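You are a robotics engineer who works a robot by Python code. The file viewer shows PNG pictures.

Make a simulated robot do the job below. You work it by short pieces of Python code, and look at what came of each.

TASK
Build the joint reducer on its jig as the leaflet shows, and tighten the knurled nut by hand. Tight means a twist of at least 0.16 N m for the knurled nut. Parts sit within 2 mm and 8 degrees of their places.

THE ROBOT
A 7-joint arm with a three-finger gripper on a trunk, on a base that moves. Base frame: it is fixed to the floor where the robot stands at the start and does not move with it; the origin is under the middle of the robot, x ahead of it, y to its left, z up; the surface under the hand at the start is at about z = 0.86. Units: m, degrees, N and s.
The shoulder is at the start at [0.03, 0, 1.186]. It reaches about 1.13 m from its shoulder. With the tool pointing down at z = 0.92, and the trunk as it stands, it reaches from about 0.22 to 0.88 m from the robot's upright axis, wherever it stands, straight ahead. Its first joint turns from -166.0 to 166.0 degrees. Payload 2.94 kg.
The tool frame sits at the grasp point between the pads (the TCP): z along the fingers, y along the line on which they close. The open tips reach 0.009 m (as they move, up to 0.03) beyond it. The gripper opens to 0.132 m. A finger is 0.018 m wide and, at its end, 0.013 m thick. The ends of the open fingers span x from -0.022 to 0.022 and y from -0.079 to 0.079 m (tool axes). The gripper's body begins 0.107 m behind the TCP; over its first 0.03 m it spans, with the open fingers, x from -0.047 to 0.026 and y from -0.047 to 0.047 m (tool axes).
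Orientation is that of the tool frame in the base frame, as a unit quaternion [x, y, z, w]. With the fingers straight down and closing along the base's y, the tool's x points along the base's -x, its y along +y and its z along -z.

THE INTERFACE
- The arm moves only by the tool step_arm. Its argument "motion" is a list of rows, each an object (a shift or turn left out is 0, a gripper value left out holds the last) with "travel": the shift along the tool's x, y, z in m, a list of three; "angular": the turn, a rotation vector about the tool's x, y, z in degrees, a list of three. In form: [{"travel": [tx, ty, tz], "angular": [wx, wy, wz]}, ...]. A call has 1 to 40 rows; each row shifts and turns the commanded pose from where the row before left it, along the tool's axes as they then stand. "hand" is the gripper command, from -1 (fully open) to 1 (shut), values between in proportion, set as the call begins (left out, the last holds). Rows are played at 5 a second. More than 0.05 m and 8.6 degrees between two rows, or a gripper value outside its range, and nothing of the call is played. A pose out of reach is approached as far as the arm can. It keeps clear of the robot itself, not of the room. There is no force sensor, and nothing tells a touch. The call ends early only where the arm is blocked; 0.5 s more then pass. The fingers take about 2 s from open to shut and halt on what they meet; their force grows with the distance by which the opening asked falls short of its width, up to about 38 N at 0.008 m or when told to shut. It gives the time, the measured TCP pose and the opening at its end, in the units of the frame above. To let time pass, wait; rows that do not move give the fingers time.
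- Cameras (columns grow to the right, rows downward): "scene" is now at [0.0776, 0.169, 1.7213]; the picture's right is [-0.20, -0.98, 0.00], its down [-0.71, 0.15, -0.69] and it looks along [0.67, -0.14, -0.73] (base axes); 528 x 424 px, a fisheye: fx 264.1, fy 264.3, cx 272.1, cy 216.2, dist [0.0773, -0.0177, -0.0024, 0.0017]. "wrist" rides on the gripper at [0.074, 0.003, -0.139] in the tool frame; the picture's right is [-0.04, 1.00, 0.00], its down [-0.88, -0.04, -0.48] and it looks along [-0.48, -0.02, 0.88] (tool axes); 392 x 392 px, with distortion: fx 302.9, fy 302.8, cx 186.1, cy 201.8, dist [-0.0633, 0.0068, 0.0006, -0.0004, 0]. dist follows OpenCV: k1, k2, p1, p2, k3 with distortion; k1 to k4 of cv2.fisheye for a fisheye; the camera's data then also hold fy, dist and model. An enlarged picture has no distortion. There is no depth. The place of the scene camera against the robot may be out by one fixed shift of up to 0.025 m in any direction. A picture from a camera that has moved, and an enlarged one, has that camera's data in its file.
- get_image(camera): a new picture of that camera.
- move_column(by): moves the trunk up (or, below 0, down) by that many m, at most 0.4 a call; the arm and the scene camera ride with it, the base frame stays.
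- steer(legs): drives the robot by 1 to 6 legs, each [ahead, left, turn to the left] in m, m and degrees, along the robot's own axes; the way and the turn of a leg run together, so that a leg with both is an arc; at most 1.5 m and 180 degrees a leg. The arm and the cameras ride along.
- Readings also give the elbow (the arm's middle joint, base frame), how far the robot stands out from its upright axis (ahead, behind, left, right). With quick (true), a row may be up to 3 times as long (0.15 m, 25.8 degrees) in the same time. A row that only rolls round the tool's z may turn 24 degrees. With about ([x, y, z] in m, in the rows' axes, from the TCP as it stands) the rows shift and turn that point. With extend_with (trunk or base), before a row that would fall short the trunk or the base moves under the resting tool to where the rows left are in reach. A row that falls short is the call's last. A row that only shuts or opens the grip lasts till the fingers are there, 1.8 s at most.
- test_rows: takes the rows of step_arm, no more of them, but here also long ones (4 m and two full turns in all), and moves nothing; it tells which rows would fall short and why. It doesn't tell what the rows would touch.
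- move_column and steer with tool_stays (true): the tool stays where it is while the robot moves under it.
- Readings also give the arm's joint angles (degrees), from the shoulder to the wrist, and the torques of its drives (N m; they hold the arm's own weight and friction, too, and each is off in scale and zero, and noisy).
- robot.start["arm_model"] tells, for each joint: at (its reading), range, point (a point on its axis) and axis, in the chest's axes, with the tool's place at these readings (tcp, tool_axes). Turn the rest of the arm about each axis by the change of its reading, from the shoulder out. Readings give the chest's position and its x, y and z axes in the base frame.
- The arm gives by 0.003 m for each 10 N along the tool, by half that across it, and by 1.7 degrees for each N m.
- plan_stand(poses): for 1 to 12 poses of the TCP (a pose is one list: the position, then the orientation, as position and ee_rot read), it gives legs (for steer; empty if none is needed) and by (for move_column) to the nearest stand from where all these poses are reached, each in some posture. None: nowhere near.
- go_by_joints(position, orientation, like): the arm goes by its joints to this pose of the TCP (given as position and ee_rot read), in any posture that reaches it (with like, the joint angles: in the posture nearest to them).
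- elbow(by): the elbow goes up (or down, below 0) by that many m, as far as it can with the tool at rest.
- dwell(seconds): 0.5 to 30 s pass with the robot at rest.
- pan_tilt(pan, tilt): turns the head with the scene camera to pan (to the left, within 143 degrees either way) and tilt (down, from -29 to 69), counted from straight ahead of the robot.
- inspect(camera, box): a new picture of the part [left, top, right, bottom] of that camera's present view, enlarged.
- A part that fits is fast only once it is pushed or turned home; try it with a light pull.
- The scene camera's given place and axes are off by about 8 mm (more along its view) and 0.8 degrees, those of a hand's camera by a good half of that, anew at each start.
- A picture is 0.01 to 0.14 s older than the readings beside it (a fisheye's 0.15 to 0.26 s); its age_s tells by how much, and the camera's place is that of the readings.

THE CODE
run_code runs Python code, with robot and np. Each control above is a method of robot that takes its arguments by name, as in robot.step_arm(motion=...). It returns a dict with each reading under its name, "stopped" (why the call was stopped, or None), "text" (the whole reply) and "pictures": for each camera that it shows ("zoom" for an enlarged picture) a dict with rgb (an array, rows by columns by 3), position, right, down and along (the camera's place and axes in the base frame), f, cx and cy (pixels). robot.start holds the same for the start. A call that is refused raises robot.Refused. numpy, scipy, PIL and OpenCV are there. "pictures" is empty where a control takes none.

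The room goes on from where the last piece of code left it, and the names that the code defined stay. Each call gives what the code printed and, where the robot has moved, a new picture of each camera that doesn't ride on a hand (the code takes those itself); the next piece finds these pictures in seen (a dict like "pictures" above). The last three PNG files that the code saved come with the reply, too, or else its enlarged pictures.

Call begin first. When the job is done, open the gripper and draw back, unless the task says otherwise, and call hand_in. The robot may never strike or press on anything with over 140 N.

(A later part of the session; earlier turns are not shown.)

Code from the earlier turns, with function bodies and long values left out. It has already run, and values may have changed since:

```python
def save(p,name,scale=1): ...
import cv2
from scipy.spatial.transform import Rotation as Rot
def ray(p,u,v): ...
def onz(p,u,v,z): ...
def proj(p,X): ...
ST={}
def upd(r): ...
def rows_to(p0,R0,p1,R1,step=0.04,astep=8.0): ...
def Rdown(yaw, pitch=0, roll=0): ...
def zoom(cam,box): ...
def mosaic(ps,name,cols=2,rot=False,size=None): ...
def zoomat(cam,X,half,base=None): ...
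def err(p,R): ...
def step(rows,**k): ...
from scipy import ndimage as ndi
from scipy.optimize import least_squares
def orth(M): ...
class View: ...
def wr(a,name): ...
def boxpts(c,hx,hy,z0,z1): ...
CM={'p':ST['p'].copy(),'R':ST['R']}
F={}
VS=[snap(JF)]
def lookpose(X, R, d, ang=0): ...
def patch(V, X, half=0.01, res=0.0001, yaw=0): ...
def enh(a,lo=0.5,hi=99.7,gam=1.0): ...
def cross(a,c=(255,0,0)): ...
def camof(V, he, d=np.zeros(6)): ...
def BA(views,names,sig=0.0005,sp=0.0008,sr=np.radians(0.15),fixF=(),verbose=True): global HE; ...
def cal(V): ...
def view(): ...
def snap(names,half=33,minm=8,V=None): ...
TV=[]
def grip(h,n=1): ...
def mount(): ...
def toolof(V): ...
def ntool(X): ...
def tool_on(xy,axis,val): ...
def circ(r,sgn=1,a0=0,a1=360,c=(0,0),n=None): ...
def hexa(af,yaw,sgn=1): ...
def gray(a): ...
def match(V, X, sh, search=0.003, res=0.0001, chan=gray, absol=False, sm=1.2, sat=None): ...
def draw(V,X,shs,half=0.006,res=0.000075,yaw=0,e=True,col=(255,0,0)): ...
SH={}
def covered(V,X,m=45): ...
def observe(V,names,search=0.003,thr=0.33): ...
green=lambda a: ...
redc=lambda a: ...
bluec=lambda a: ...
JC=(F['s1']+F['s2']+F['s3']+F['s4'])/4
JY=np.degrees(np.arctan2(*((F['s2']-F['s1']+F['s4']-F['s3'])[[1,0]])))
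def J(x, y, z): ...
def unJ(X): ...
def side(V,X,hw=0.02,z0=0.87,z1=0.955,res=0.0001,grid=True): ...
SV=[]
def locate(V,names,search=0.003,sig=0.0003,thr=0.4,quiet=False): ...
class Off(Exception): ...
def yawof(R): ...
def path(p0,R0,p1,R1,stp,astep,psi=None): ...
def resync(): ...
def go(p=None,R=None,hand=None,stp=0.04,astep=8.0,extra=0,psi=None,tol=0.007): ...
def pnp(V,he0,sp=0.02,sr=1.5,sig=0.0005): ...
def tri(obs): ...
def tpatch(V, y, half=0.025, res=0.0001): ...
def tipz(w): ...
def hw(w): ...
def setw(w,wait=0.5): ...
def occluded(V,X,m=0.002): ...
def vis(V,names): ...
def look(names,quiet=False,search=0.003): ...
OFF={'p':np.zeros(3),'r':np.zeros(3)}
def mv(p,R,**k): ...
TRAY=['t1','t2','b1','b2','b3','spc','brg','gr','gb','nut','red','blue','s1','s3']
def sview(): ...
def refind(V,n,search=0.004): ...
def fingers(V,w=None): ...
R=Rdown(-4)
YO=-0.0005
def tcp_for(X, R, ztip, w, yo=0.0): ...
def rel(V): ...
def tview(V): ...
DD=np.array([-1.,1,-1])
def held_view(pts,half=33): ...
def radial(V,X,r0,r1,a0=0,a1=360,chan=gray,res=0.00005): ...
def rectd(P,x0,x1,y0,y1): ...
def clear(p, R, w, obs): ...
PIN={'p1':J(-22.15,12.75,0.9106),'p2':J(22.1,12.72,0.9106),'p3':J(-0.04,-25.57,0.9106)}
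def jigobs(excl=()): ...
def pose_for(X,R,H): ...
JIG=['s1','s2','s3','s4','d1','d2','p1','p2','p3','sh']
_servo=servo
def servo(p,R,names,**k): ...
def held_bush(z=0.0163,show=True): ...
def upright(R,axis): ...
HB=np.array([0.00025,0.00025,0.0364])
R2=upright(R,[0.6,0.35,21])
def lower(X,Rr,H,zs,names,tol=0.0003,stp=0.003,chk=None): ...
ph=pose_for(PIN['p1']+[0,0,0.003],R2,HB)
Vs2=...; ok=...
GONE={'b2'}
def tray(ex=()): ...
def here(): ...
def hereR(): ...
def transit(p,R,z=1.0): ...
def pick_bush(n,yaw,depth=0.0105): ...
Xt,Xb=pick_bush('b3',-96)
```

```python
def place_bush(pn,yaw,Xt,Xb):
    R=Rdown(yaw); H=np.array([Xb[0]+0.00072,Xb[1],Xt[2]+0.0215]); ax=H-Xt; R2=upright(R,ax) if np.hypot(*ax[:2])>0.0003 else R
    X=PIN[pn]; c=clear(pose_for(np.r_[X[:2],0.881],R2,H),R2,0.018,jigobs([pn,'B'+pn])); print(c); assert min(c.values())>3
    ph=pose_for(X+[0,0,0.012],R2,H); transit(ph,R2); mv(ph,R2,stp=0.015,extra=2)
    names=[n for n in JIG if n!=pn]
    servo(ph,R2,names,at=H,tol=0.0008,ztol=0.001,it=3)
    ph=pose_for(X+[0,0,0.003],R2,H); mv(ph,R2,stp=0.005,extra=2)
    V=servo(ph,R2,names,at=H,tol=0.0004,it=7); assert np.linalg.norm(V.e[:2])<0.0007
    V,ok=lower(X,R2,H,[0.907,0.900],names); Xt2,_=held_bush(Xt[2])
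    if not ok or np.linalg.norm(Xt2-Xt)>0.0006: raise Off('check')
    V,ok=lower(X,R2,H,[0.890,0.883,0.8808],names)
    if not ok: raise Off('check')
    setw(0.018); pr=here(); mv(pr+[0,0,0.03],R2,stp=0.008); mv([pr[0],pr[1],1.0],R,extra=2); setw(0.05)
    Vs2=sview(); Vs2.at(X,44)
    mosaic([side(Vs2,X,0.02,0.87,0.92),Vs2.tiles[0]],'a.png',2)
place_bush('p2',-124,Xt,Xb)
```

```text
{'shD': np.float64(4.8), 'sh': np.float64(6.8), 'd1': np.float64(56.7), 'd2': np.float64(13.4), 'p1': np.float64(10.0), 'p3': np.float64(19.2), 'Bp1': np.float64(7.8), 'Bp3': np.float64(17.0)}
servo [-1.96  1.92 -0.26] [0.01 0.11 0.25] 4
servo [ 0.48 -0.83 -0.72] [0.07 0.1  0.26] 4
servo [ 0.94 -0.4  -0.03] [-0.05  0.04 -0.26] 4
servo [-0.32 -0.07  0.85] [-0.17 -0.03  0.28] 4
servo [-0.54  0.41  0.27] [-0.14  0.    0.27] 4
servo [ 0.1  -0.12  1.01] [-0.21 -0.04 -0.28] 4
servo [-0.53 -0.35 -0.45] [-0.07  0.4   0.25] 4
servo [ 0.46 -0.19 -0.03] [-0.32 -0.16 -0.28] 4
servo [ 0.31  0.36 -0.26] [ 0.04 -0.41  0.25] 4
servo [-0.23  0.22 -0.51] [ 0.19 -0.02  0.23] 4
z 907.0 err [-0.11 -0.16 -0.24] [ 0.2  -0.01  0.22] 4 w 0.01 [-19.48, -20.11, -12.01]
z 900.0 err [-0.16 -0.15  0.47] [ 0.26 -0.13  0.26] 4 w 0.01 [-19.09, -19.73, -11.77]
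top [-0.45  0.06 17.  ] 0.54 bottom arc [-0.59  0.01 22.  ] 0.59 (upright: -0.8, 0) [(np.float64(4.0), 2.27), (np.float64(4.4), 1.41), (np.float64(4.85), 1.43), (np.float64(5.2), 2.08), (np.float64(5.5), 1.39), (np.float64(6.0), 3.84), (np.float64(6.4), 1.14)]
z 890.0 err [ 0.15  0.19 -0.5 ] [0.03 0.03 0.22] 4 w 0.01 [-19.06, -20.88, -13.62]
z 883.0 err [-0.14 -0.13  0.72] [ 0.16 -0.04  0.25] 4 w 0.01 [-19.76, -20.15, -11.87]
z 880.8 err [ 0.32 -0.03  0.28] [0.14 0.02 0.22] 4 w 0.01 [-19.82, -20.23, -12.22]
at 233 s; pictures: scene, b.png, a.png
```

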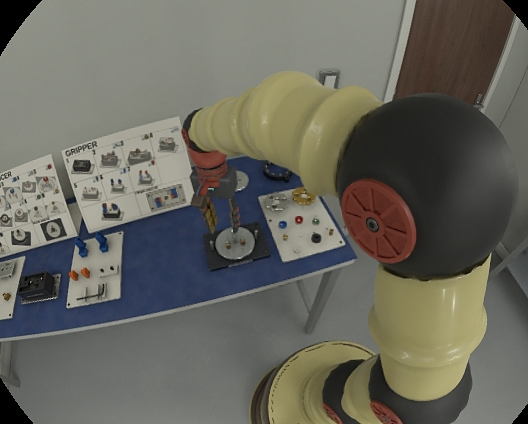

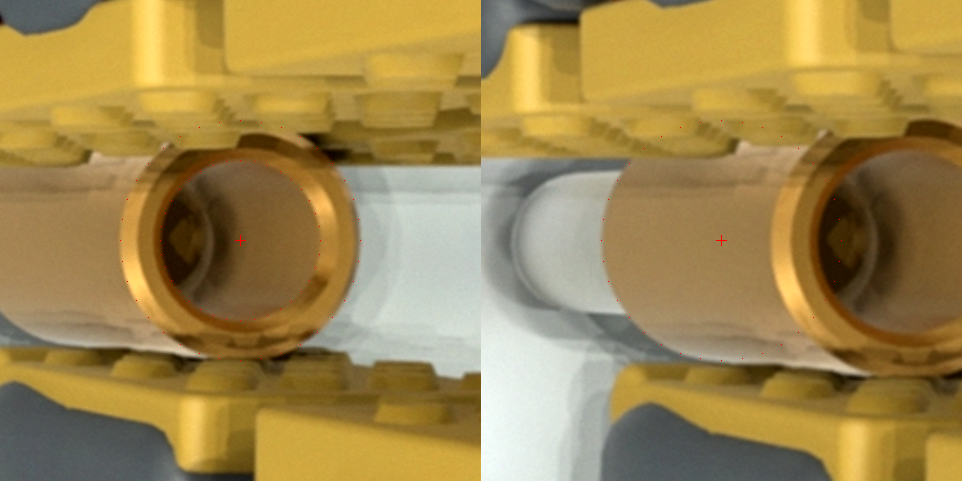

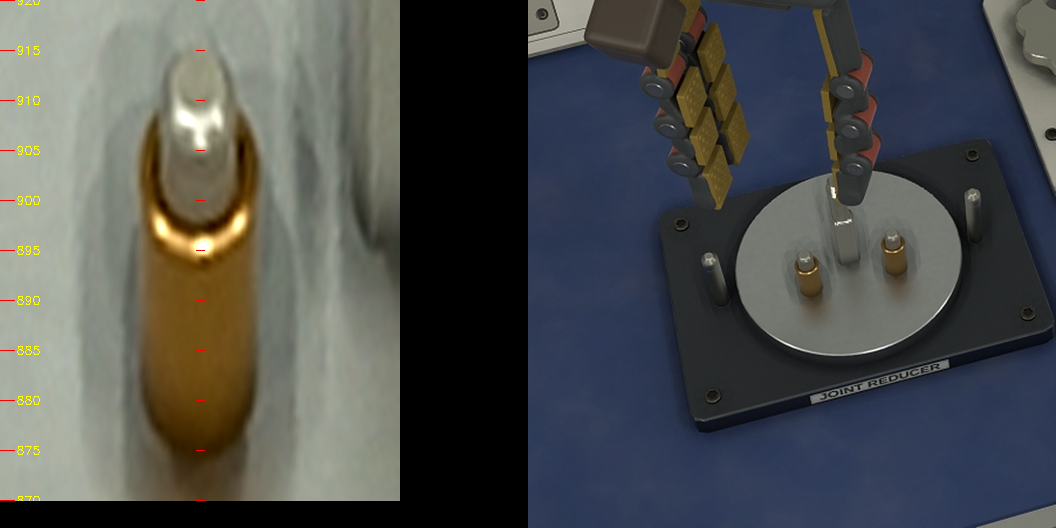

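```python
def servo(p,R,names,**k):
    assert np.linalg.norm(CM['p']-OFF['p']-np.array(p))<0.0005, 'mv first'
    k.setdefault('atol',0.55)
    return _servo(p,R,names,**k)
Xt,Xb=pick_bush('b1',-96)
assert 0.009<ST['w']<0.012 and abs(Xb[0]-Xt[0]+0.0007)<0.0007
```

```text
servo [-0.77 -0.52  0.73] [0.22 0.25 0.04] 1
Traceback (most recent call last):
  File "code44", line 6, in <module>
    Xt,Xb=pick_bush('b1',-96)
          ~~~~~~~~~^^^^^^^^^^
  File "code42", line 14, in pick_bush
    V=servo(p,R,tray([n]),tol=0.0007,ztol=0.001,it=3); X,s=refind(V,n)
  File "code44", line 5, in servo
    return _servo(p,R,names,**k)
  File "code36", line 10, in servo
    assert np.linalg.norm(e)<maxc and len(V.obs)>=2
           ^^^^^^^^^^^^^^^^^^^^^^^^^^^^^^^^^^^^^^^^
AssertionError
at 239 s; pictures: scene, 990_zoom.png
```

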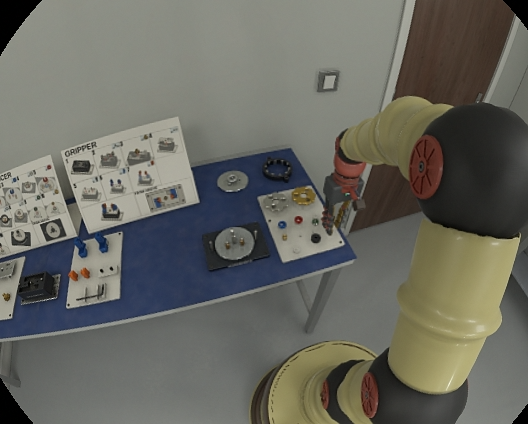

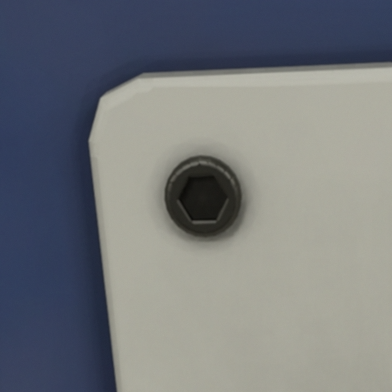

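```python
print(clear(tcp_for(F['b1'],Rdown(-200),0.876,0.024),Rdown(-200),0.024,[('nut',F['nut'],0.015)]))
Xt,Xb=pick_bush('b1',-200)
assert 0.009<ST['w']<0.012 and abs(Xb[0]-Xt[0]+0.0007)<0.0007
```

```text
{'nut': np.float64(25.3)}
servo [-0.07 -0.7   2.43] [ 0.03  0.26 -0.05] 2
servo [ 0.68 -0.15 -0.71] [ 0.04  0.2  -0.03] 2
refind b1 [0.22 0.14 0.  ] 0.69
servo [-0.07  0.6  -0.44] [-0.07  0.26 -0.06] 2
servo [ 0.05  0.71 -0.57] [-0.03  0.25 -0.06] 2
servo [ 0.43 -0.82 -1.03] [-0.02  0.34 -0.03] 2
servo [-0.81 -0.17  0.66] [-0.02  0.26 -0.05] 2
refind b1 [0.24 0.12 0.  ] 0.65
w 0.0104
top in tool z 0.01675788010383361
w 0.0104
top [-0.36 -0.   16.76] 0.53 bottom arc [-0.59 -0.04 22.  ] 0.75 (upright: -0.8, 0) [(np.float64(4.0), 3.87), (np.float64(4.4), 1.72), (np.float64(4.8), 2.29), (np.float64(5.15), 2.07), (np.float64(5.65), 2.37), (np.float64(6.0), 3.32), (np.float64(6.5), 1.36)]
at 255 s; pictures: scene, b.png
```

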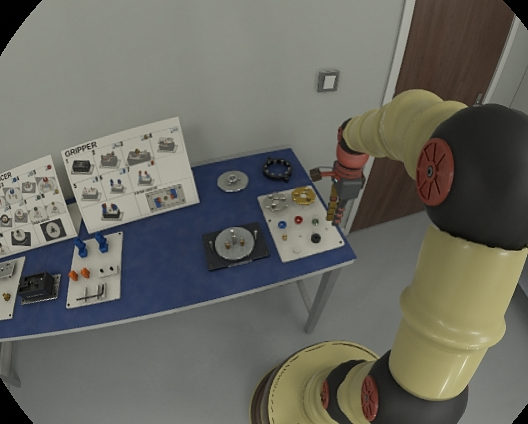

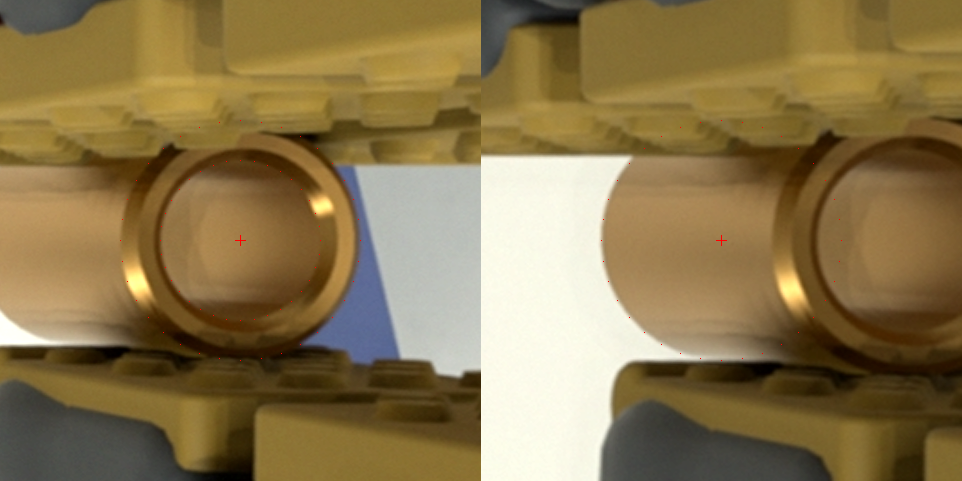

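```python
place_bush('p3',-129,Xt,Xb)
mv(lookpose(J(0,0,0.89),Rdown(-186),0.27,6),Rdown(-186),extra=2); setw(0.10)
V=look(JIG); V.cover(boxpts(JC,0.035,0.035,0.88,0.92),half=33)
wr(V.img(boxpts(JC,0.04,0.04,0.88,0.94),size=1000),'c.png')
for n in PIN:
    best=max((match(V,np.r_[PIN[n][:2],z],circ(0.00595),0.0002,0.00005,absol=True)[1],z) for z in np.arange(0.899,0.906,0.0005)); print(n,best)
```

```text
{'shD': np.float64(4.3), 'sh': np.float64(6.3), 'd1': np.float64(36.9), 'd2': np.float64(32.4), 'p1': np.float64(9.6), 'p2': np.float64(18.8), 'Bp1': np.float64(7.4), 'Bp2': np.float64(16.6)}
servo [-0.19  0.03 -0.67] [ 0.08  0.21 -0.16] 6
servo [-0.11  0.12 -1.42] [ 0.1   0.22 -0.15] 6
servo [ 0.09  0.93 -0.67] [ 0.08  0.21 -0.15] 6
servo [ 0.13 -0.01  0.09] [ 0.05  0.22 -0.17] 6
z 907.0 err [ 0.33  0.06 -1.23] [ 0.05  0.33 -0.16] 6 w 0.0104 [-19.45, -20.2, -12.39]
z 900.0 err [-0.16 -0.3   0.59] [ 0.15  0.18 -0.16] 6 w 0.0104 [-21.3, -20.58, -12.0]
top [-0.32  0.04 16.76] 0.57 bottom arc [-0.56 -0.01 22.  ] 0.59 (upright: -0.8, 0) [(np.float64(4.0), 2.31), (np.float64(4.35), 1.27), (np.float64(4.8), 1.14), (np.float64(5.15), 1.55), (np.float64(5.55), 1.49), (np.float64(6.0), 4.49), (np.float64(6.35), 1.18), (np.float64(6.5), 1.16)]
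z 890.0 err [ 0.14 -0.19  0.57] [ 0.06  0.34 -0.14] 6 w 0.0104 [-21.04, -19.93, -11.34]
z 883.0 err [ 0.14  0.04 -0.29] [ 0.03  0.34 -0.14] 5 w 0.0099 [-20.88, -20.66, -12.5]
z 880.8 err [ 0.16  0.03 -0.06] [-0.05  0.21 -0.15] 4 w 0.0099 [-20.53, -21.07, -13.27]
locate {'s1': (0.55, 0.02), 's2': (0.55, 0.02), 's3': (0.51, 0.02), 's4': (0.55, 0.02), 'p2': (0.44, 0.05), 'p3': (0.44, 0.08), 'sh': (0.44, 0.07)} [-0.1 -0.1 -0.4] [ 0.07 -0.01 -0.01]
p1 (np.float64(0.4073269309166043), np.float64(0.9019999999999997))
p2 (np.float64(0.44629559954833403), np.float64(0.9029999999999996))
p3 (np.float64(0.4288304694838537), np.float64(0.9029999999999996))
at 279 s; pictures: scene, b.png, a.png, c.png
```

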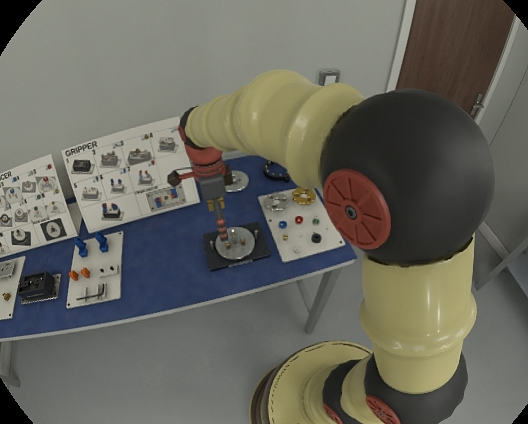

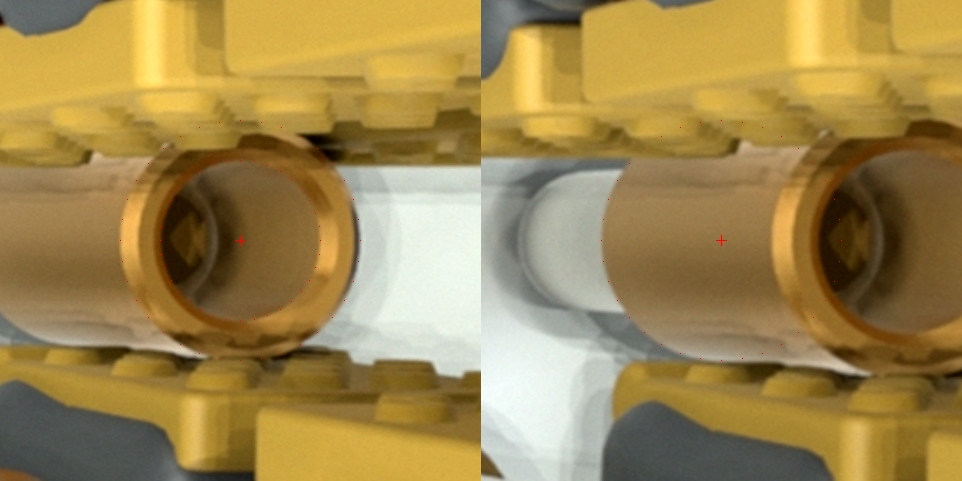

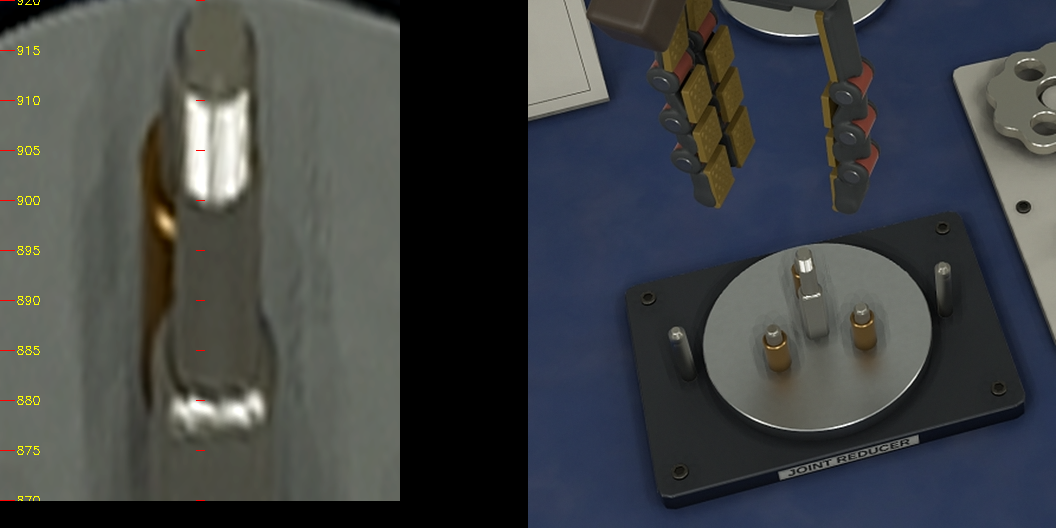

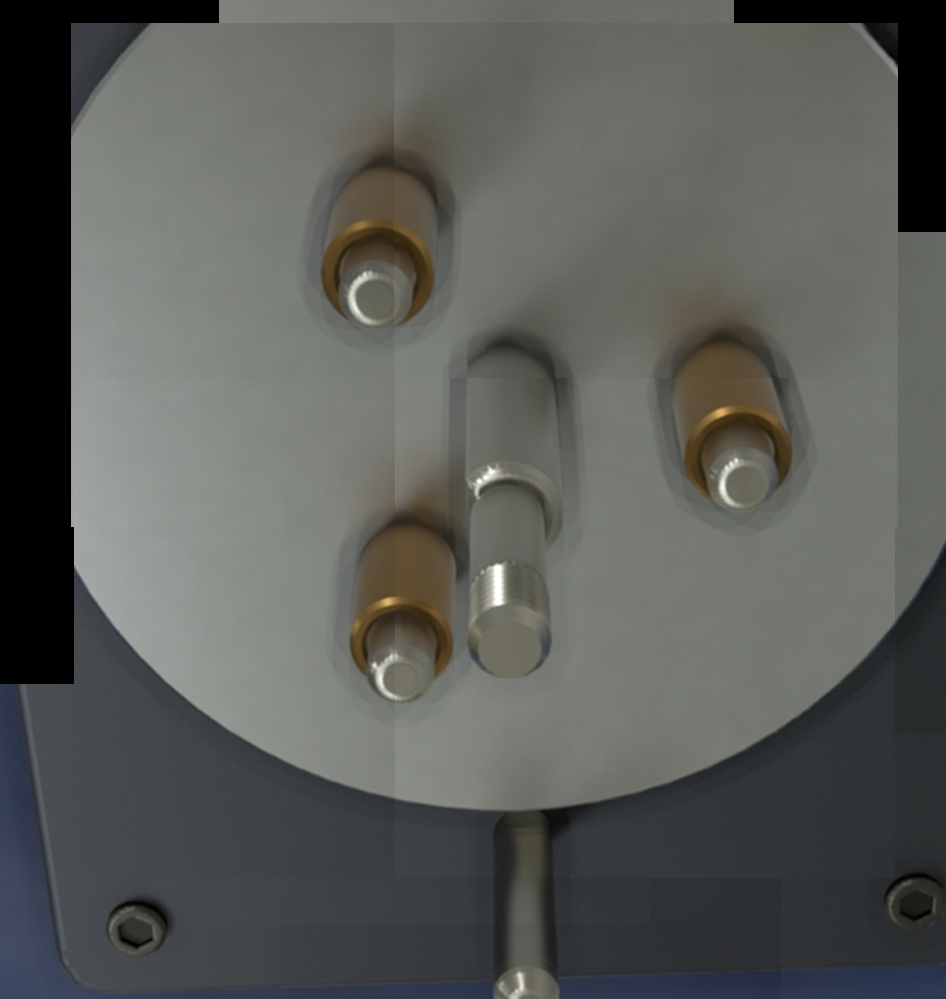

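```python
CV=[]
for X,yaw in ((F['blue'],-62),(F['red'],-168)):
    R=Rdown(yaw); p=np.r_[X[:2],0.945]; transit(p,R); mv(p,R,extra=2)
    V=look(tray()); snap([F['blue'],F['red'],F['spc']],V=V); CV.append(V)
ims=[]
for n in ('blue','red'):
    for V in CV+[TV[0]]:
        ims.append(draw(V,F[n],[circ(0.0128)],0.017,0.00007))
mosaic(ims,'a.png',3)
mosaic([side(V,F[n],0.02,0.85,0.90) for n in ('blue','red') for V in CV],'b.png',4)
```

```text
locate {'t1': (0.91, 0.04), 'spc': (0.51, 0.3), 'brg': (0.85, 0.05), 'gr': (0.58, 0.08), 'gb': (0.58, 0.04), 'red': (0.58, 0.22), 'blue': (0.51, 0.09), 's1': (0.53, 0.08), 's3': (0.57, 0.03)} [-1.  -0.1  0.1] [-0.02 -0.03  0.06]
locate {'t1': (0.93, 0.02), 'spc': (0.54, 0.03), 'brg': (0.78, 0.05), 'gr': (0.57, 0.08), 'gb': (0.55, 0.02), 'nut': (0.7, 0.1), 'red': (0.6, 0.04), 'blue': (0.53, 0.1)} [-0.8 -0.4  1. ] [0.07 0.01 0.03]
at 290 s; pictures: scene, a.png, b.png
```

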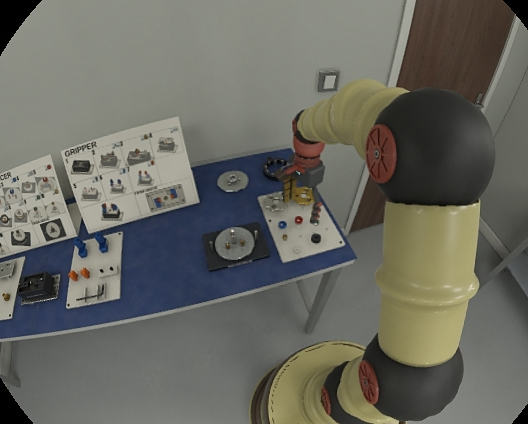

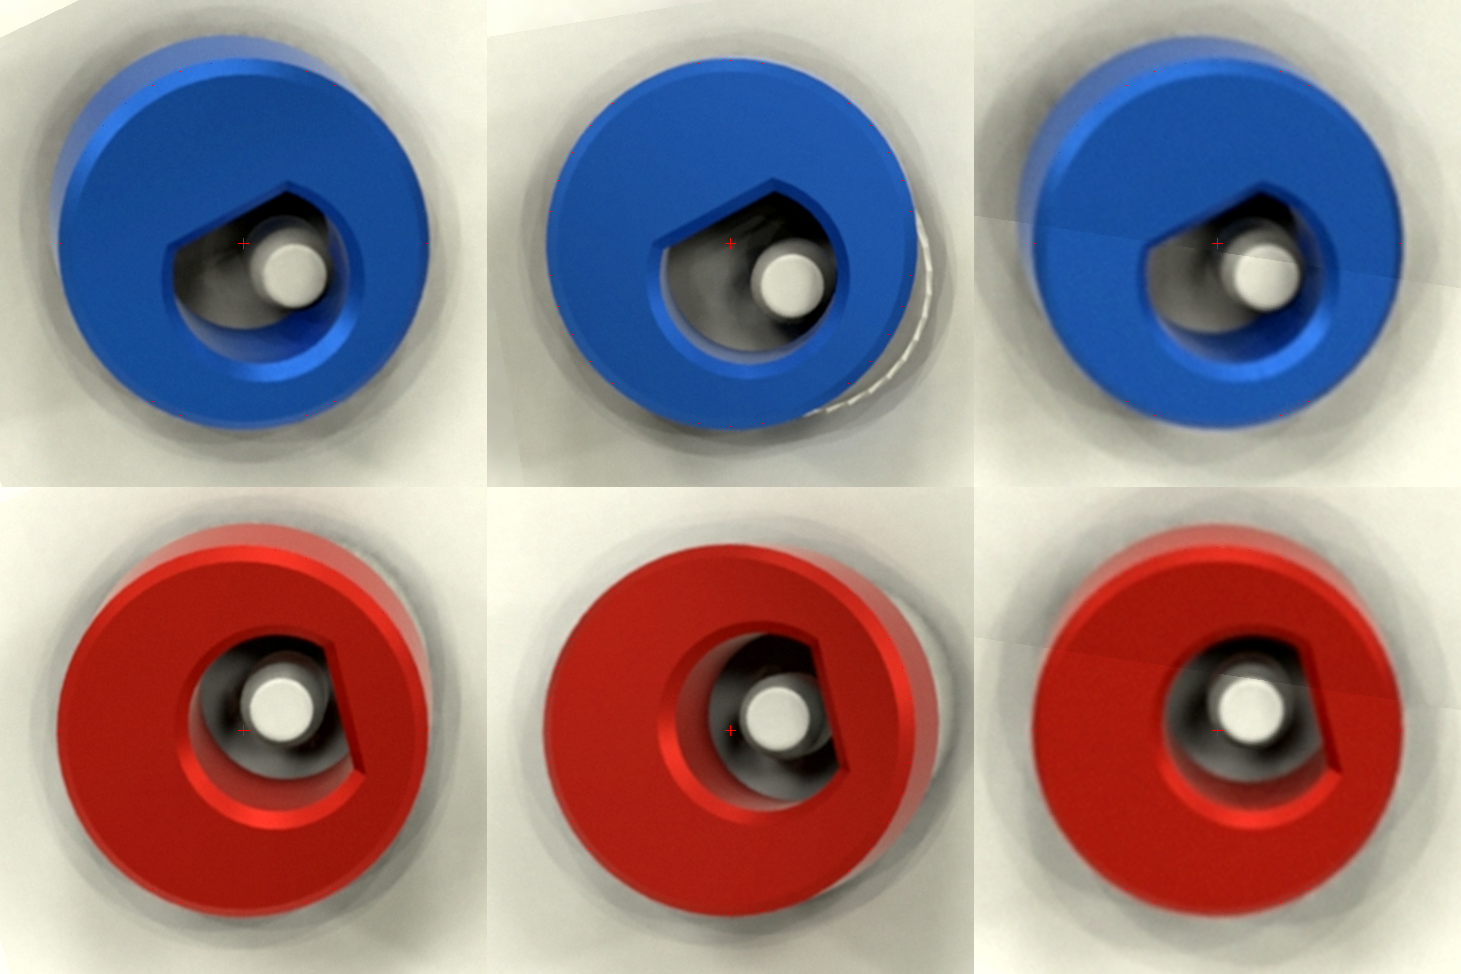

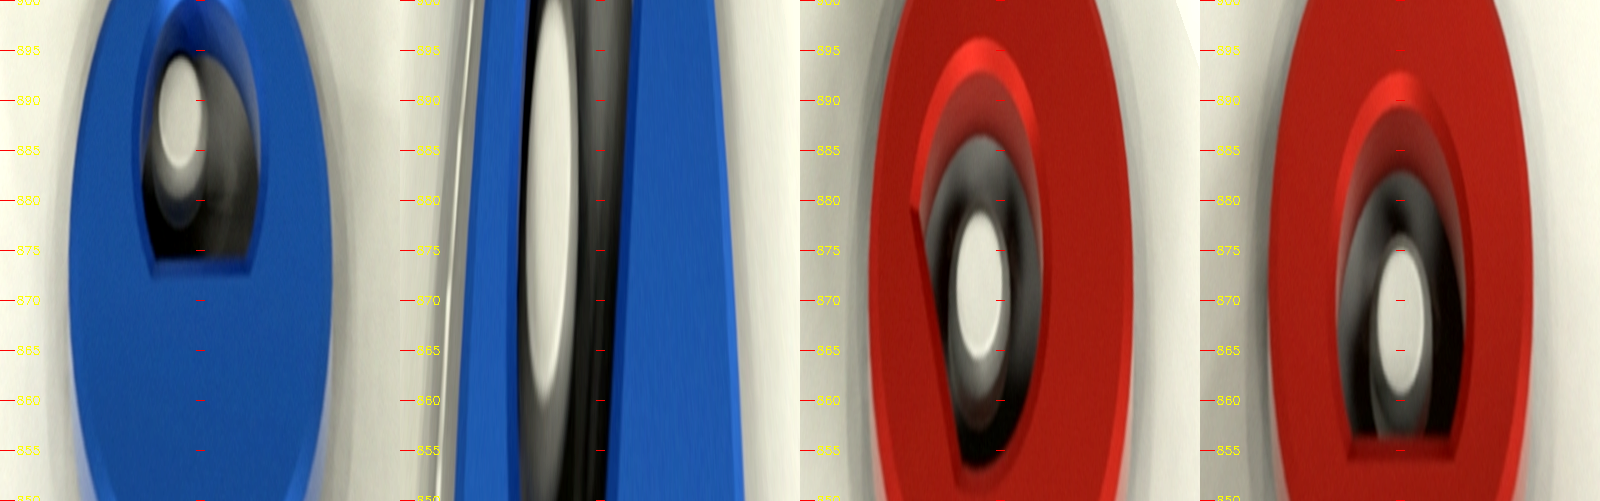

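```python
def profile(V,q,nrm,L,f=1800.):
    # colour profiles along image normals, each from one tile. returns (N,2L+1,3) and a valid mask
    t_=np.arange(-L,L+0.01,0.5)/f; X=q[:,None,:]+nrm[:,None,:]*t_[None,:,None]
    out=np.zeros(X.shape[:2]+(3,),np.float32); best=np.full(len(q),-1.0)
    for t in V.tiles:
        u=X[...,0]*t['f']+t['cx']; v=X[...,1]*t['f']+t['cy']; H,W=t['rgb'].shape[:2]
        m=np.minimum(np.minimum(u.min(1),v.min(1)),np.minimum(W-1-u.max(1),H-1-v.max(1)))
        sc=np.where(m>3,t['f']+m,-1); k=sc>best
        if k.any():
            out[k]=cv2.remap(t['g'],u[k].astype(np.float32),v[k].astype(np.float32),cv2.INTER_LINEAR); best[k]=sc[k]
    return out,best>0,t_
def occ_pts(V,P,m=0.0008):
    if getattr(V,'istool',False): a=V.C*DD; B=P*DD
    else:
        tp,tR=toolof(V); a=tR.inv().apply(V.C-tp); B=tR.inv().apply(P-tp)
    if V.cam!='wrist': return np.zeros(len(P),bool)
    Q=a+(B-a)[:,None,:]*np.linspace(0.3,1,120)[None,:,None]; w=V.w; t=tipz(w); z=Q[...,2]; x=np.abs(Q[...,0]); y=Q[...,1]-YO
    y0=np.interp(z,[-0.107,t-0.062],[0.022,w/2]); inz=(z<t+m)&(z>-0.107); th_=np.where(z>t-0.01,0.0135,0.021); ex=np.where(z>t-0.01,0,0.002)
    th=inz&(x<0.009+ex+m)&(-y>y0-m)&(-y<y0+th_+m); fi=inz&(x<0.022+ex+m)&(y>y0-m)&(y<y0+th_+m)
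    return (th|fi).any(1)
def edgefit(views,model,x0,free,Ls=(10,6,3,3),prior=None,thr=0.6,verbose=True):
    # model(x,V)-> points, tangents ; x0 dict
    x=dict(x0)
    for L in Ls:
        data=[]
        for V in views:
            P,Tn=model(x,V); q=V.n(P); t=V.n(P+Tn*1e-4)-q; t/=np.linalg.norm(t,axis=1)[:,None]+1e-12; nrm=np.c_[-t[:,1],t[:,0]]
            I,ok,t_=profile(V,q,nrm,L+4); ok&=~occ_pts(V,P)
            g=np.linalg.norm(ndi.gaussian_filter1d(I,2.0,axis=1,order=1),axis=2)
            pk=np.zeros_like(g,bool); pk[:,1:-1]=(g[:,1:-1]>g[:,:-2])&(g[:,1:-1]>=g[:,2:])
            w=np.exp(-0.5*(t_*1800/(0.6*L))**2)*(np.abs(t_*1800)<=L); sc=np.sqrt(g)*pk*w; i=sc.argmax(1); N=np.arange(len(q)); i=np.clip(i,1,g.shape[1]-2)
            a,b,c=g[N,i-1],g[N,i],g[N,i+1]; d=t_[i]+np.clip(0.5*(a-c)/(a-2*b+c-1e-9),-1,1)*(t_[1]-t_[0])
            ok&=(sc.max(1)>0)&(b>thr); data.append((V,ok,q+nrm*d[:,None],nrm,np.sqrt(np.minimum(b/(3*thr),1)),dict(x)))
        def res(v):
            y=dict(x); y.update(zip(free,v)); o=[]
            for V,ok,m,nrm,w,_ in data:
                P,_T=model(y,V); o.append((((V.n(P)-m)*nrm).sum(1)*1800*w)[ok])
            if prior: o.append(np.array([(y[k]-m_)/s_ for k,(m_,s_) in prior.items()]))
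            return np.concatenate(o)
        s=least_squares(res,[x[k] for k in free],loss='cauchy',f_scale=max(0.6,L/5),diff_step=None,x_scale='jac'); x.update(zip(free,s.x))
    r=res(s.x); x['_n']=int(sum(d[1].sum() for d in data)); x['_in']=float(np.mean(np.abs(r)<1))
    if verbose: print({k:round(float(x[k]),2) for k in list(free)+['_n','_in']})
    return x
def place_pts(x,P,Tn):
    # x,y,z in mm; yaw, rx, ry in degrees
    Rm=Rot.from_rotvec(np.radians([x.get('rx',0),x.get('ry',0),0]))*Rot.from_euler('z',x.get('yaw',0),degrees=True)
    return (Rm.apply(P)+[x['x'],x['y'],x['z']])/1000,Rm.apply(Tn)
def arc(r,z,a0=0,a1=360,n=60,c=(0,0)):
    a=np.radians(np.linspace(a0,a1,n,endpoint=(a1-a0)<360)); return np.c_[c[0]+r*np.cos(a),c[1]+r*np.sin(a),np.full(n,z)],np.c_[-np.sin(a),np.cos(a),np.zeros(n)]
def seg(p,q,n=20):
    p=np.array(p,float);q=np.array(q,float); return p+(q-p)*np.linspace(0,1,n)[:,None],np.tile((q-p)/np.linalg.norm(q-p),(n,1))
def cat(L): return np.concatenate([a for a,b in L]),np.concatenate([b for a,b in L])
def camdir(x,V):
    return np.degrees(np.arctan2(V.C[1]*1000-x['y'],V.C[0]*1000-x['x']))-x.get('yaw',0)
def cam_model(x,V):
    # origin: hole centre on the top face; +x: toward the flat; body centre at x=e
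    e=x['e']; R_=x['R']; c=x['c']; r=x['r']; f=x['f']; cd=camdir(x,V)
    L=[arc(R_,-c,n=90,c=(e,0)),arc(R_-c,0,cd-70,cd+70,30,c=(e,0)),arc(r+c,0,55,305,50),arc(r,-c,58,302,50),seg((f+c,-3.8,0),(f+c,3.8,0),25),seg((f,-3.4,-c),(f,3.4,-c),25),arc(R_,c-x['h'],cd-55,cd+55,30,c=(e,0))]
    return place_pts(x,*cat(L))
def overlay(V,model,x,size=700,pad=0.02):
    P,_=model(x,V); a=np.ascontiguousarray(enh(V.img(P,size=size,pad=pad))); oc=occ_pts(V,P)
    for (u,v),o in zip((V.n(P)-V.lo)*V.fv,oc): cv2.circle(a,(int(round(u)),int(round(v))),1,(120,120,120) if o else (0,255,0),-1)
    return a
CAM={}
for n,yaw,e in (('blue',118,2.3),('red',14,-2.3)):
    x0=dict(x=F[n][0]*1000-e*np.cos(np.radians(yaw)),y=F[n][1]*1000-e*np.sin(np.radians(yaw)),z=880,yaw=yaw,e=e,R=13,c=1.0,r=6.05,f=4.1,h=9)
    x=edgefit(CV+TV,cam_model,x0,['x','y','z','yaw'],Ls=(6,4)); CAM[n]=edgefit(CV+TV,cam_model,x,['x','y','z','yaw','e','R','c','r','f','h'],Ls=(5,3,3))
mosaic([overlay(V,cam_model,CAM[n],500) for n in CAM for V in CV+TV[:1]],'a.png',3)
```

```text
{'x': 518.68, 'y': 36.9, 'z': 880.11, 'yaw': 117.91, '_n': 1176.0, '_in': 0.65}
{'x': 518.78, 'y': 36.74, 'z': 880.07, 'yaw': 118.14, 'e': 2.51, 'R': 13.0, 'c': 0.9, 'r': 6.2, 'f': 4.39, 'h': 8.29, '_n': 1159.0, '_in': 0.95}
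{'x': 463.71, 'y': 42.08, 'z': 880.03, 'yaw': 12.33, '_n': 1168.0, '_in': 0.67}
{'x': 463.87, 'y': 42.15, 'z': 879.94, 'yaw': 13.53, 'e': -2.49, 'R': 12.99, 'c': 0.9, 'r': 6.2, 'f': 3.67, 'h': 8.31, '_n': 1127.0, '_in': 0.94}
at 290 s; pictures: a.png
```

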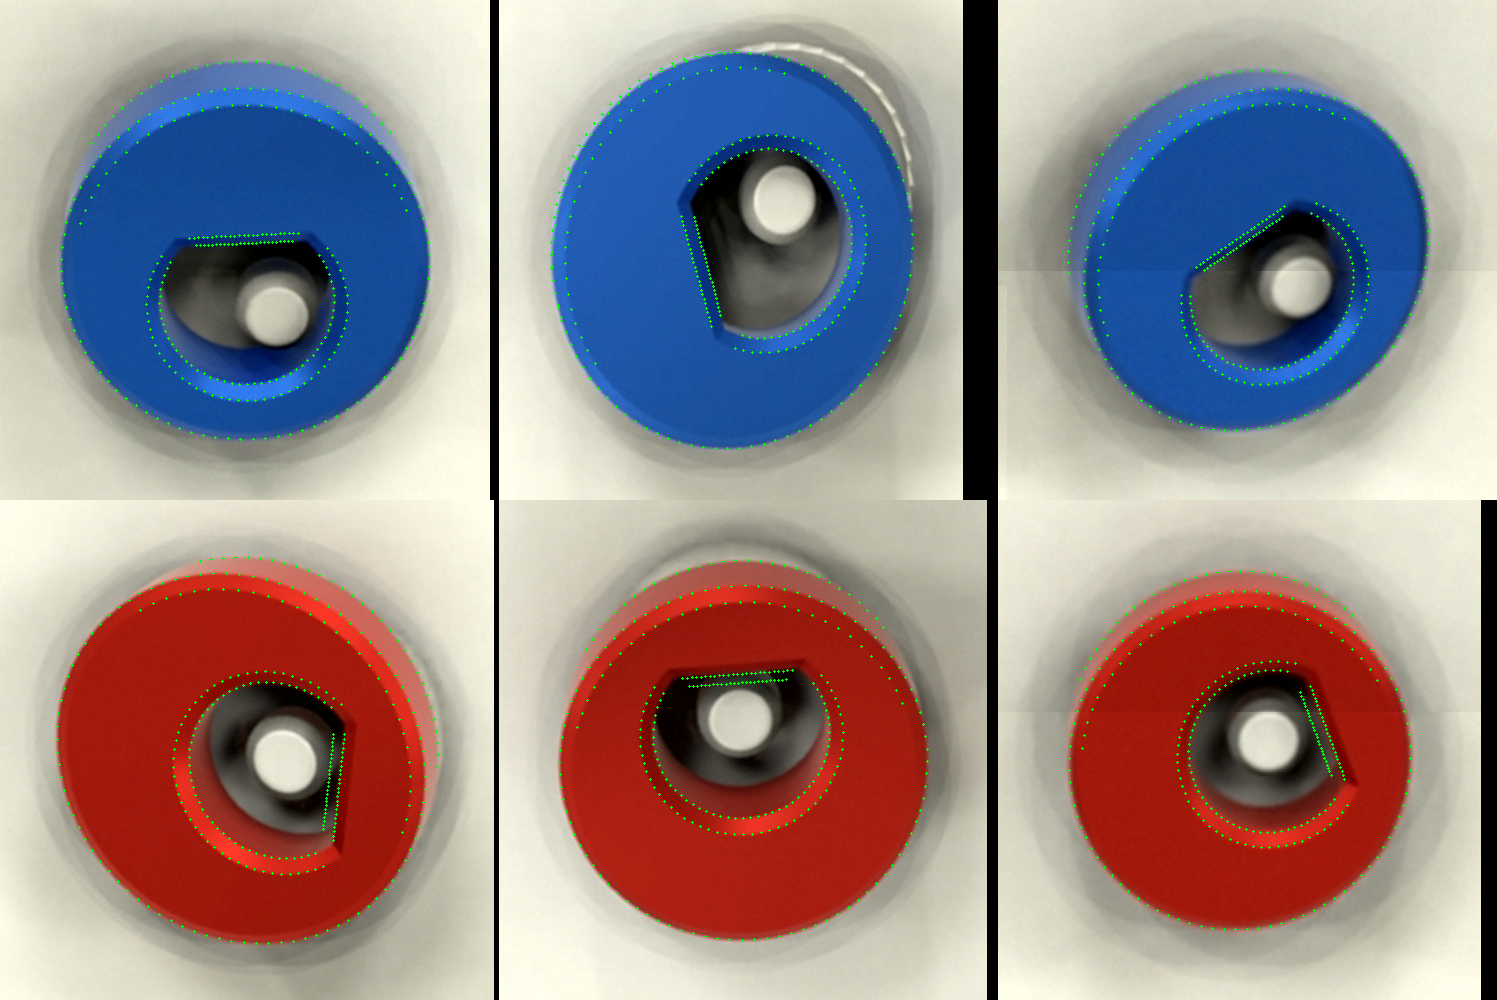

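```python
x=dict(CAM['red']); x.update(f=4.39); CAM['red']=edgefit(CV+TV,cam_model,x,['x','y','z','yaw'],Ls=(4,3,3))
def body(x): return np.array([x['x']+x['e']*np.cos(np.radians(x['yaw'])),x['y']+x['e']*np.sin(np.radians(x['yaw'])),x['z']])/1000
def tview(V):
    import copy
    T=copy.copy(V); t,Rm=mount(); D=np.diag([-1.,1,-1]); T.C=D@t; T.R=D@Rm; T.istool=True; return T
def world2tool(x,V):
    # a fitted pose in the base frame -> the frame that rides with the tool
    y=dict(x); P=V.Rt.inv().apply(np.array([x['x'],x['y'],x['z']])/1000-V.p)*DD*1000
    y.update(x=P[0],y=P[1],z=P[2],yaw=x.get('yaw',0)-yawof(V.Rt),rx=0,ry=0); return y
def pick_cam(n):
    x=CAM[n]; yaw=x['yaw']-180; R=Rdown(yaw); B=body(x); w0=0.036
    p=tcp_for(B,R,B[2]+0.010,w0); transit(p,R); setw(w0); mv(p,R,stp=0.02,extra=2)
    V=servo(p,R,tray(),tol=0.0007,ztol=0.001,it=3); V.at(B)
    x1=edgefit([V],cam_model,x,['x','y','yaw'],Ls=(8,4,3))
    if x1['_in']<0.7 or np.hypot(x1['x']-x['x'],x1['y']-x['y'])>1: save(V.base,'a.png',2); raise Off('part not there')
    pg=tcp_for(B,R,B[2]-0.0077,0.026,yo=0.0003); mv(pg+[0,0,0.0007],R,stp=0.006,extra=2); mv(pg,R,extra=1)
    V=servo(pg,R,tray([n]),tol=0.0005,ztol=0.0006,it=5); V.at(B)
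    x1=edgefit([V],cam_model,x,['x','y','yaw'],Ls=(8,4,3))
    if x1['_in']<0.7 or np.hypot(x1['x']-x['x'],x1['y']-x['y'])>1: save(V.base,'a.png',2); raise Off('part not there')
    setw(0.029); print('w',setw(0.0205))
    V=look(tray([n]),quiet=True); V.at(B); x1=edgefit([V],cam_model,x1,['x','y','yaw'],Ls=(10,5,3))
    xt=world2tool(x1,V); print({k:round(xt[k],2) for k in('x','y','z','yaw')})
    mv(pg+[0,0,0.010],R,stp=0.005); mv(pg+[0,0,0.05],R,extra=2); GONE.add(n); print('w',ST['w'])
    return held_cam(xt)
def held_cam(xt,name='b.png'):
    T=held_view([[0,0,0.024]]); 
    xh=edgefit([T],cam_model,xt,['x','y','yaw'],Ls=(8,4,3))
    edgefit([T],cam_model,xh,['x','y','z','yaw','rx','ry'],Ls=(3,3))
    wr(overlay(T,cam_model,xh),name); return xh
XH=pick_cam('blue')
```

```text
{'x': 463.88, 'y': 42.16, 'z': 879.97, 'yaw': 13.62, '_n': 1170.0, '_in': 0.99}
servo [ 0.31 -1.11  0.19] [ 0.05  0.18 -0.07] 8
servo [-0.57 -0.67 -0.04] [ 0.14  0.2  -0.08] 8
servo [-0.16 -0.02  0.48] [ 0.09  0.18 -0.07] 8
{'x': 518.86, 'y': 36.65, 'yaw': 118.18, '_n': 297.0, '_in': 0.99}
servo [ 0.04 -0.26 -0.25] [ 0.11  0.25 -0.1 ] 7
{'x': 518.79, 'y': 36.67, 'yaw': 118.09, '_n': 294.0, '_in': 0.99}
w 0.025
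{'x': 518.98, 'y': 35.83, 'yaw': 121.5, '_n': 268.0, '_in': 0.99}
{'x': np.float64(3.56), 'y': np.float64(-0.35), 'z': np.float64(-20.35), 'yaw': np.float64(183.32)}
w 0.025
{'x': 3.56, 'y': -0.35, 'yaw': 183.48, '_n': 271.0, '_in': 1.0}
{'x': 3.57, 'y': -0.35, 'z': -20.39, 'yaw': 183.47, 'rx': -0.04, 'ry': 0.02, '_n': 271.0, '_in': 1.0}
at 306 s; pictures: scene, b.png
```

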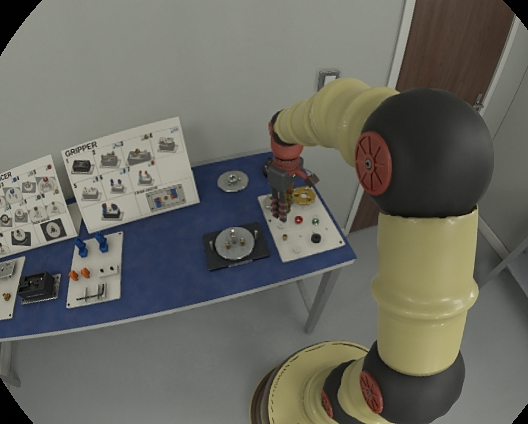

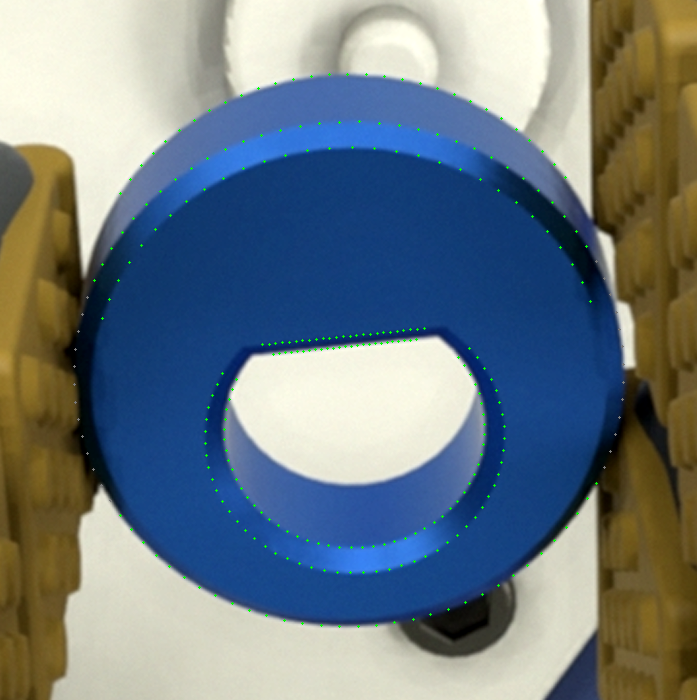

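```python
Vf=SV[2]; print(unJ(Vf.C))
ims=[draw(V,J(0,4.1,0.9157),[],0.008,0.00003,yaw=JY) for V in (Vf,VS[1],VS[5],VS[4],VS[12])]
ims+=[draw(V,J(0,4.1,0.8806),[],0.008,0.00003,yaw=JY) for V in (Vf,VS[1],VS[5],VS[4],VS[12])]
for a in ims: cv2.line(a,(0,a.shape[0]//2),(60,a.shape[0]//2),(255,0,0),1); cv2.line(a,(a.shape[1]-60,a.shape[0]//2),(a.shape[1],a.shape[0]//2),(255,0,0),1)
mosaic(ims,'a.png',5,size=380)
def shaft_model(x,V):
    f=x['f']; r=x['r']; hw_=np.sqrt(r*r-f*f); h=x['h']
    return place_pts(x,*cat([seg((f,-hw_+0.8,-h),(f,hw_-0.8,-h),20),seg((f,hw_,-4),(f,hw_,-28),20),seg((f,-hw_,-4),(f,-hw_,-28),20),seg((f,-hw_+0.8,-37),(f,hw_-0.8,-37),20)]))
xs=dict(x=JC[0]*1000-0.06,y=JC[1]*1000-0.03,z=917.5,yaw=JY+90,f=4.1,r=5.9,h=1.8)
xs=edgefit([Vf,VS[1],VS[5]],shaft_model,xs,['yaw','f','r','h'],Ls=(4,3,2),thr=0.25); print(JY+90)
wr(overlay(Vf,shaft_model,xs),'b.png')
```

```text
[   2.98638555  175.72744082 1094.36761897]
{'yaw': 83.72, 'f': 3.66, 'r': 5.71, 'h': 2.31, '_n': 234.0, '_in': 0.9}
83.62227417064976
at 306 s; pictures: a.png, b.png
```

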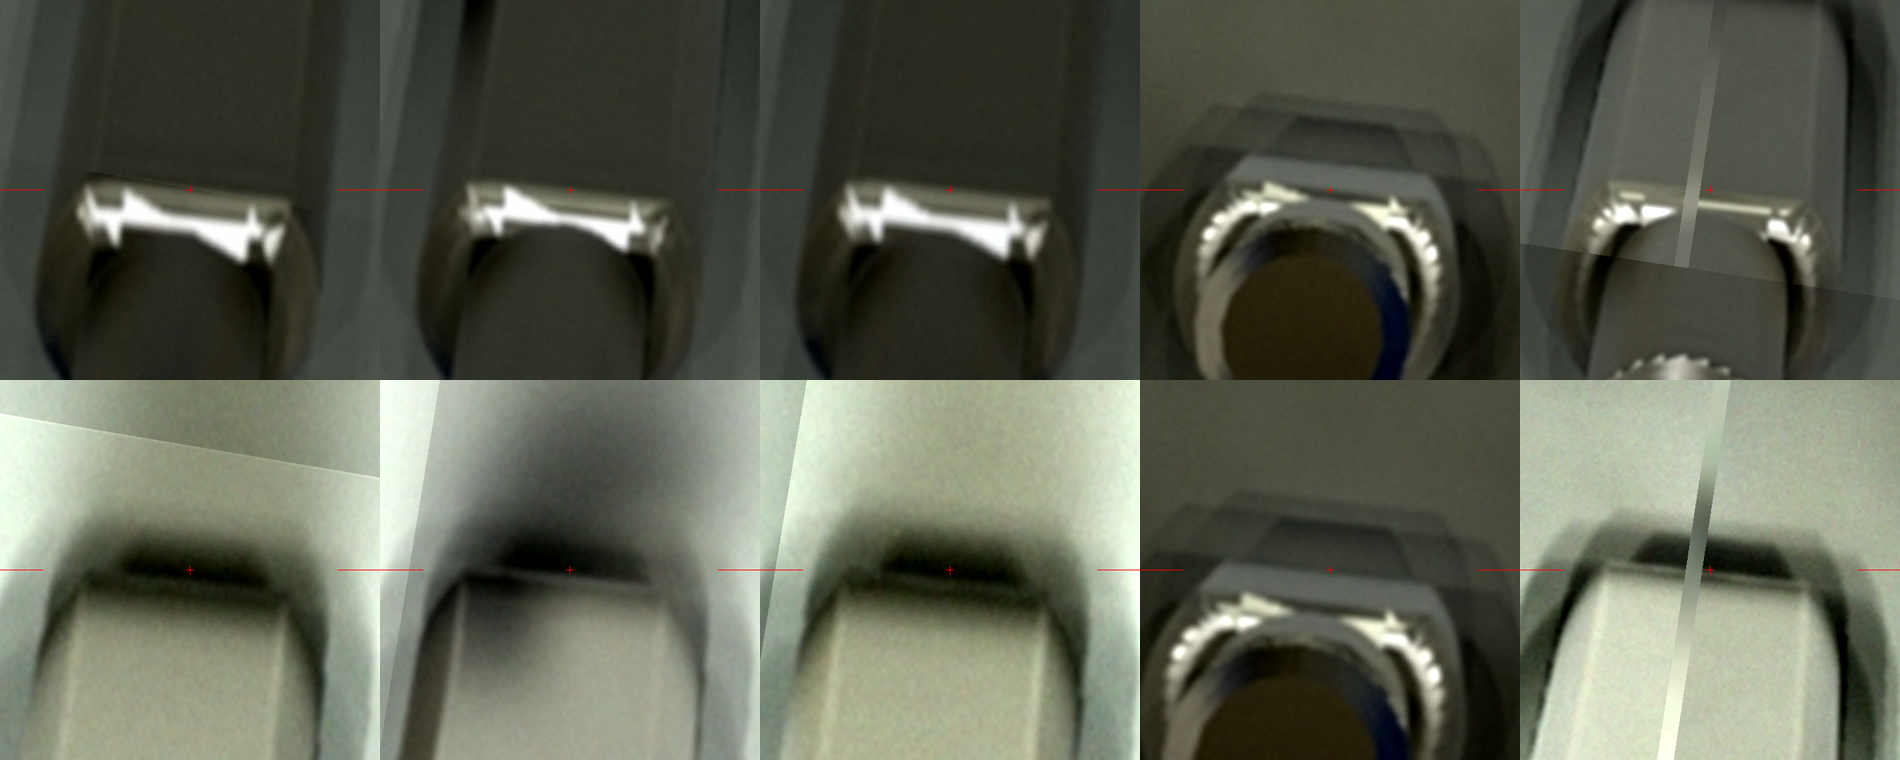

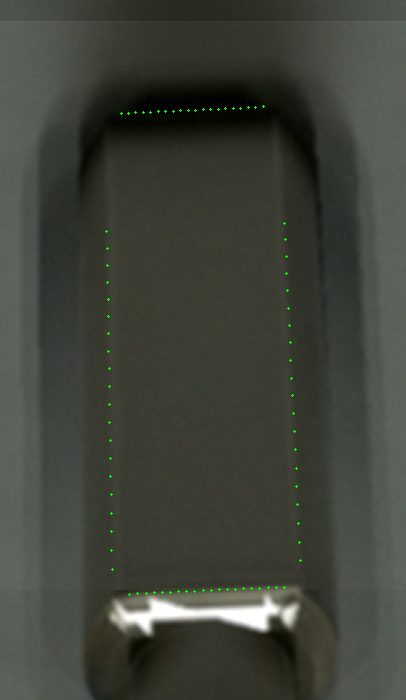

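```python
AX=np.array([JC[0]-0.00006,JC[1]-0.00003,0.0])
def cam_pose(xh,h=8.4):
    R=Rdown((JY+90)-xh['yaw']-0); yaw=(JY+90)-xh['yaw']; H=np.array([-xh['x'],xh['y'],-xh['z']+h])/1000; return R,H
R,H=cam_pose(XH); print(yawof(R),H)
JN=['s1','s2','s3','s4','d1','d2','p1','p2']
def above(z,R,H): return pose_for(AX+[0,0,z],R,H)
def cam_approach(R,H):
    ph=above(0.956,R,H); transit(ph,R,z=1.01); mv(ph,R,stp=0.015,extra=2)
    servo(ph,R,JN,at=H,tol=0.0006,ztol=0.001,it=4)
    ph=above(0.921,R,H); mv(ph,R,stp=0.006,extra=2)
    V=servo(ph,R,JN,at=H,tol=0.00025,ztol=0.001,it=8,atol=0.6); return V
V=cam_approach(R,H)
XH2=held_cam(XH)
Vs2=sview(); Vs2.at(AX+[0,0,0.92],44); save(Vs2.tiles[0],'a.png',1.5)
```

```text
-99.85389584606382 [-0.00355679 -0.00035002  0.02875335]
servo [-0.52  1.48 -0.29] [ 0.21 -0.04 -0.15] 4
servo [ 0.59 -0.7  -0.89] [ 0.26 -0.04 -0.14] 4
servo [0.65 0.5  0.18] [ 0.17 -0.02 -0.15] 4
servo [-0.23 -1.04  0.51] [ 0.23 -0.06 -0.14] 4
servo [-0.08 -0.19  0.27] [ 0.24 -0.04 -0.16] 4
servo [ 0.01  0.51 -0.33] [ 0.21 -0.02 -0.16] 4
servo [-0.36  0.31  0.37] [ 0.14 -0.04 -0.15] 4
servo [ 0.31 -0.5  -0.08] [ 0.21 -0.04 -0.14] 4
servo [ 0.26 -0.33 -0.03] [ 0.19 -0.04 -0.15] 4
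servo [ 0.24 -0.32 -0.03] [ 0.19 -0.06 -0.15] 4
servo [ 0.35  0.39 -0.53] [ 0.27 -0.03 -0.14] 4
servo [-0.01  0.13  0.29] [ 0.22 -0.05 -0.15] 4
{'x': 3.62, 'y': -0.35, 'yaw': 183.55, '_n': 238.0, '_in': 0.95}
{'x': 3.58, 'y': -0.35, 'z': -20.28, 'yaw': 183.5, 'rx': -0.06, 'ry': 0.44, '_n': 237.0, '_in': 0.96}
at 319 s; pictures: scene, b.png, a.png
```

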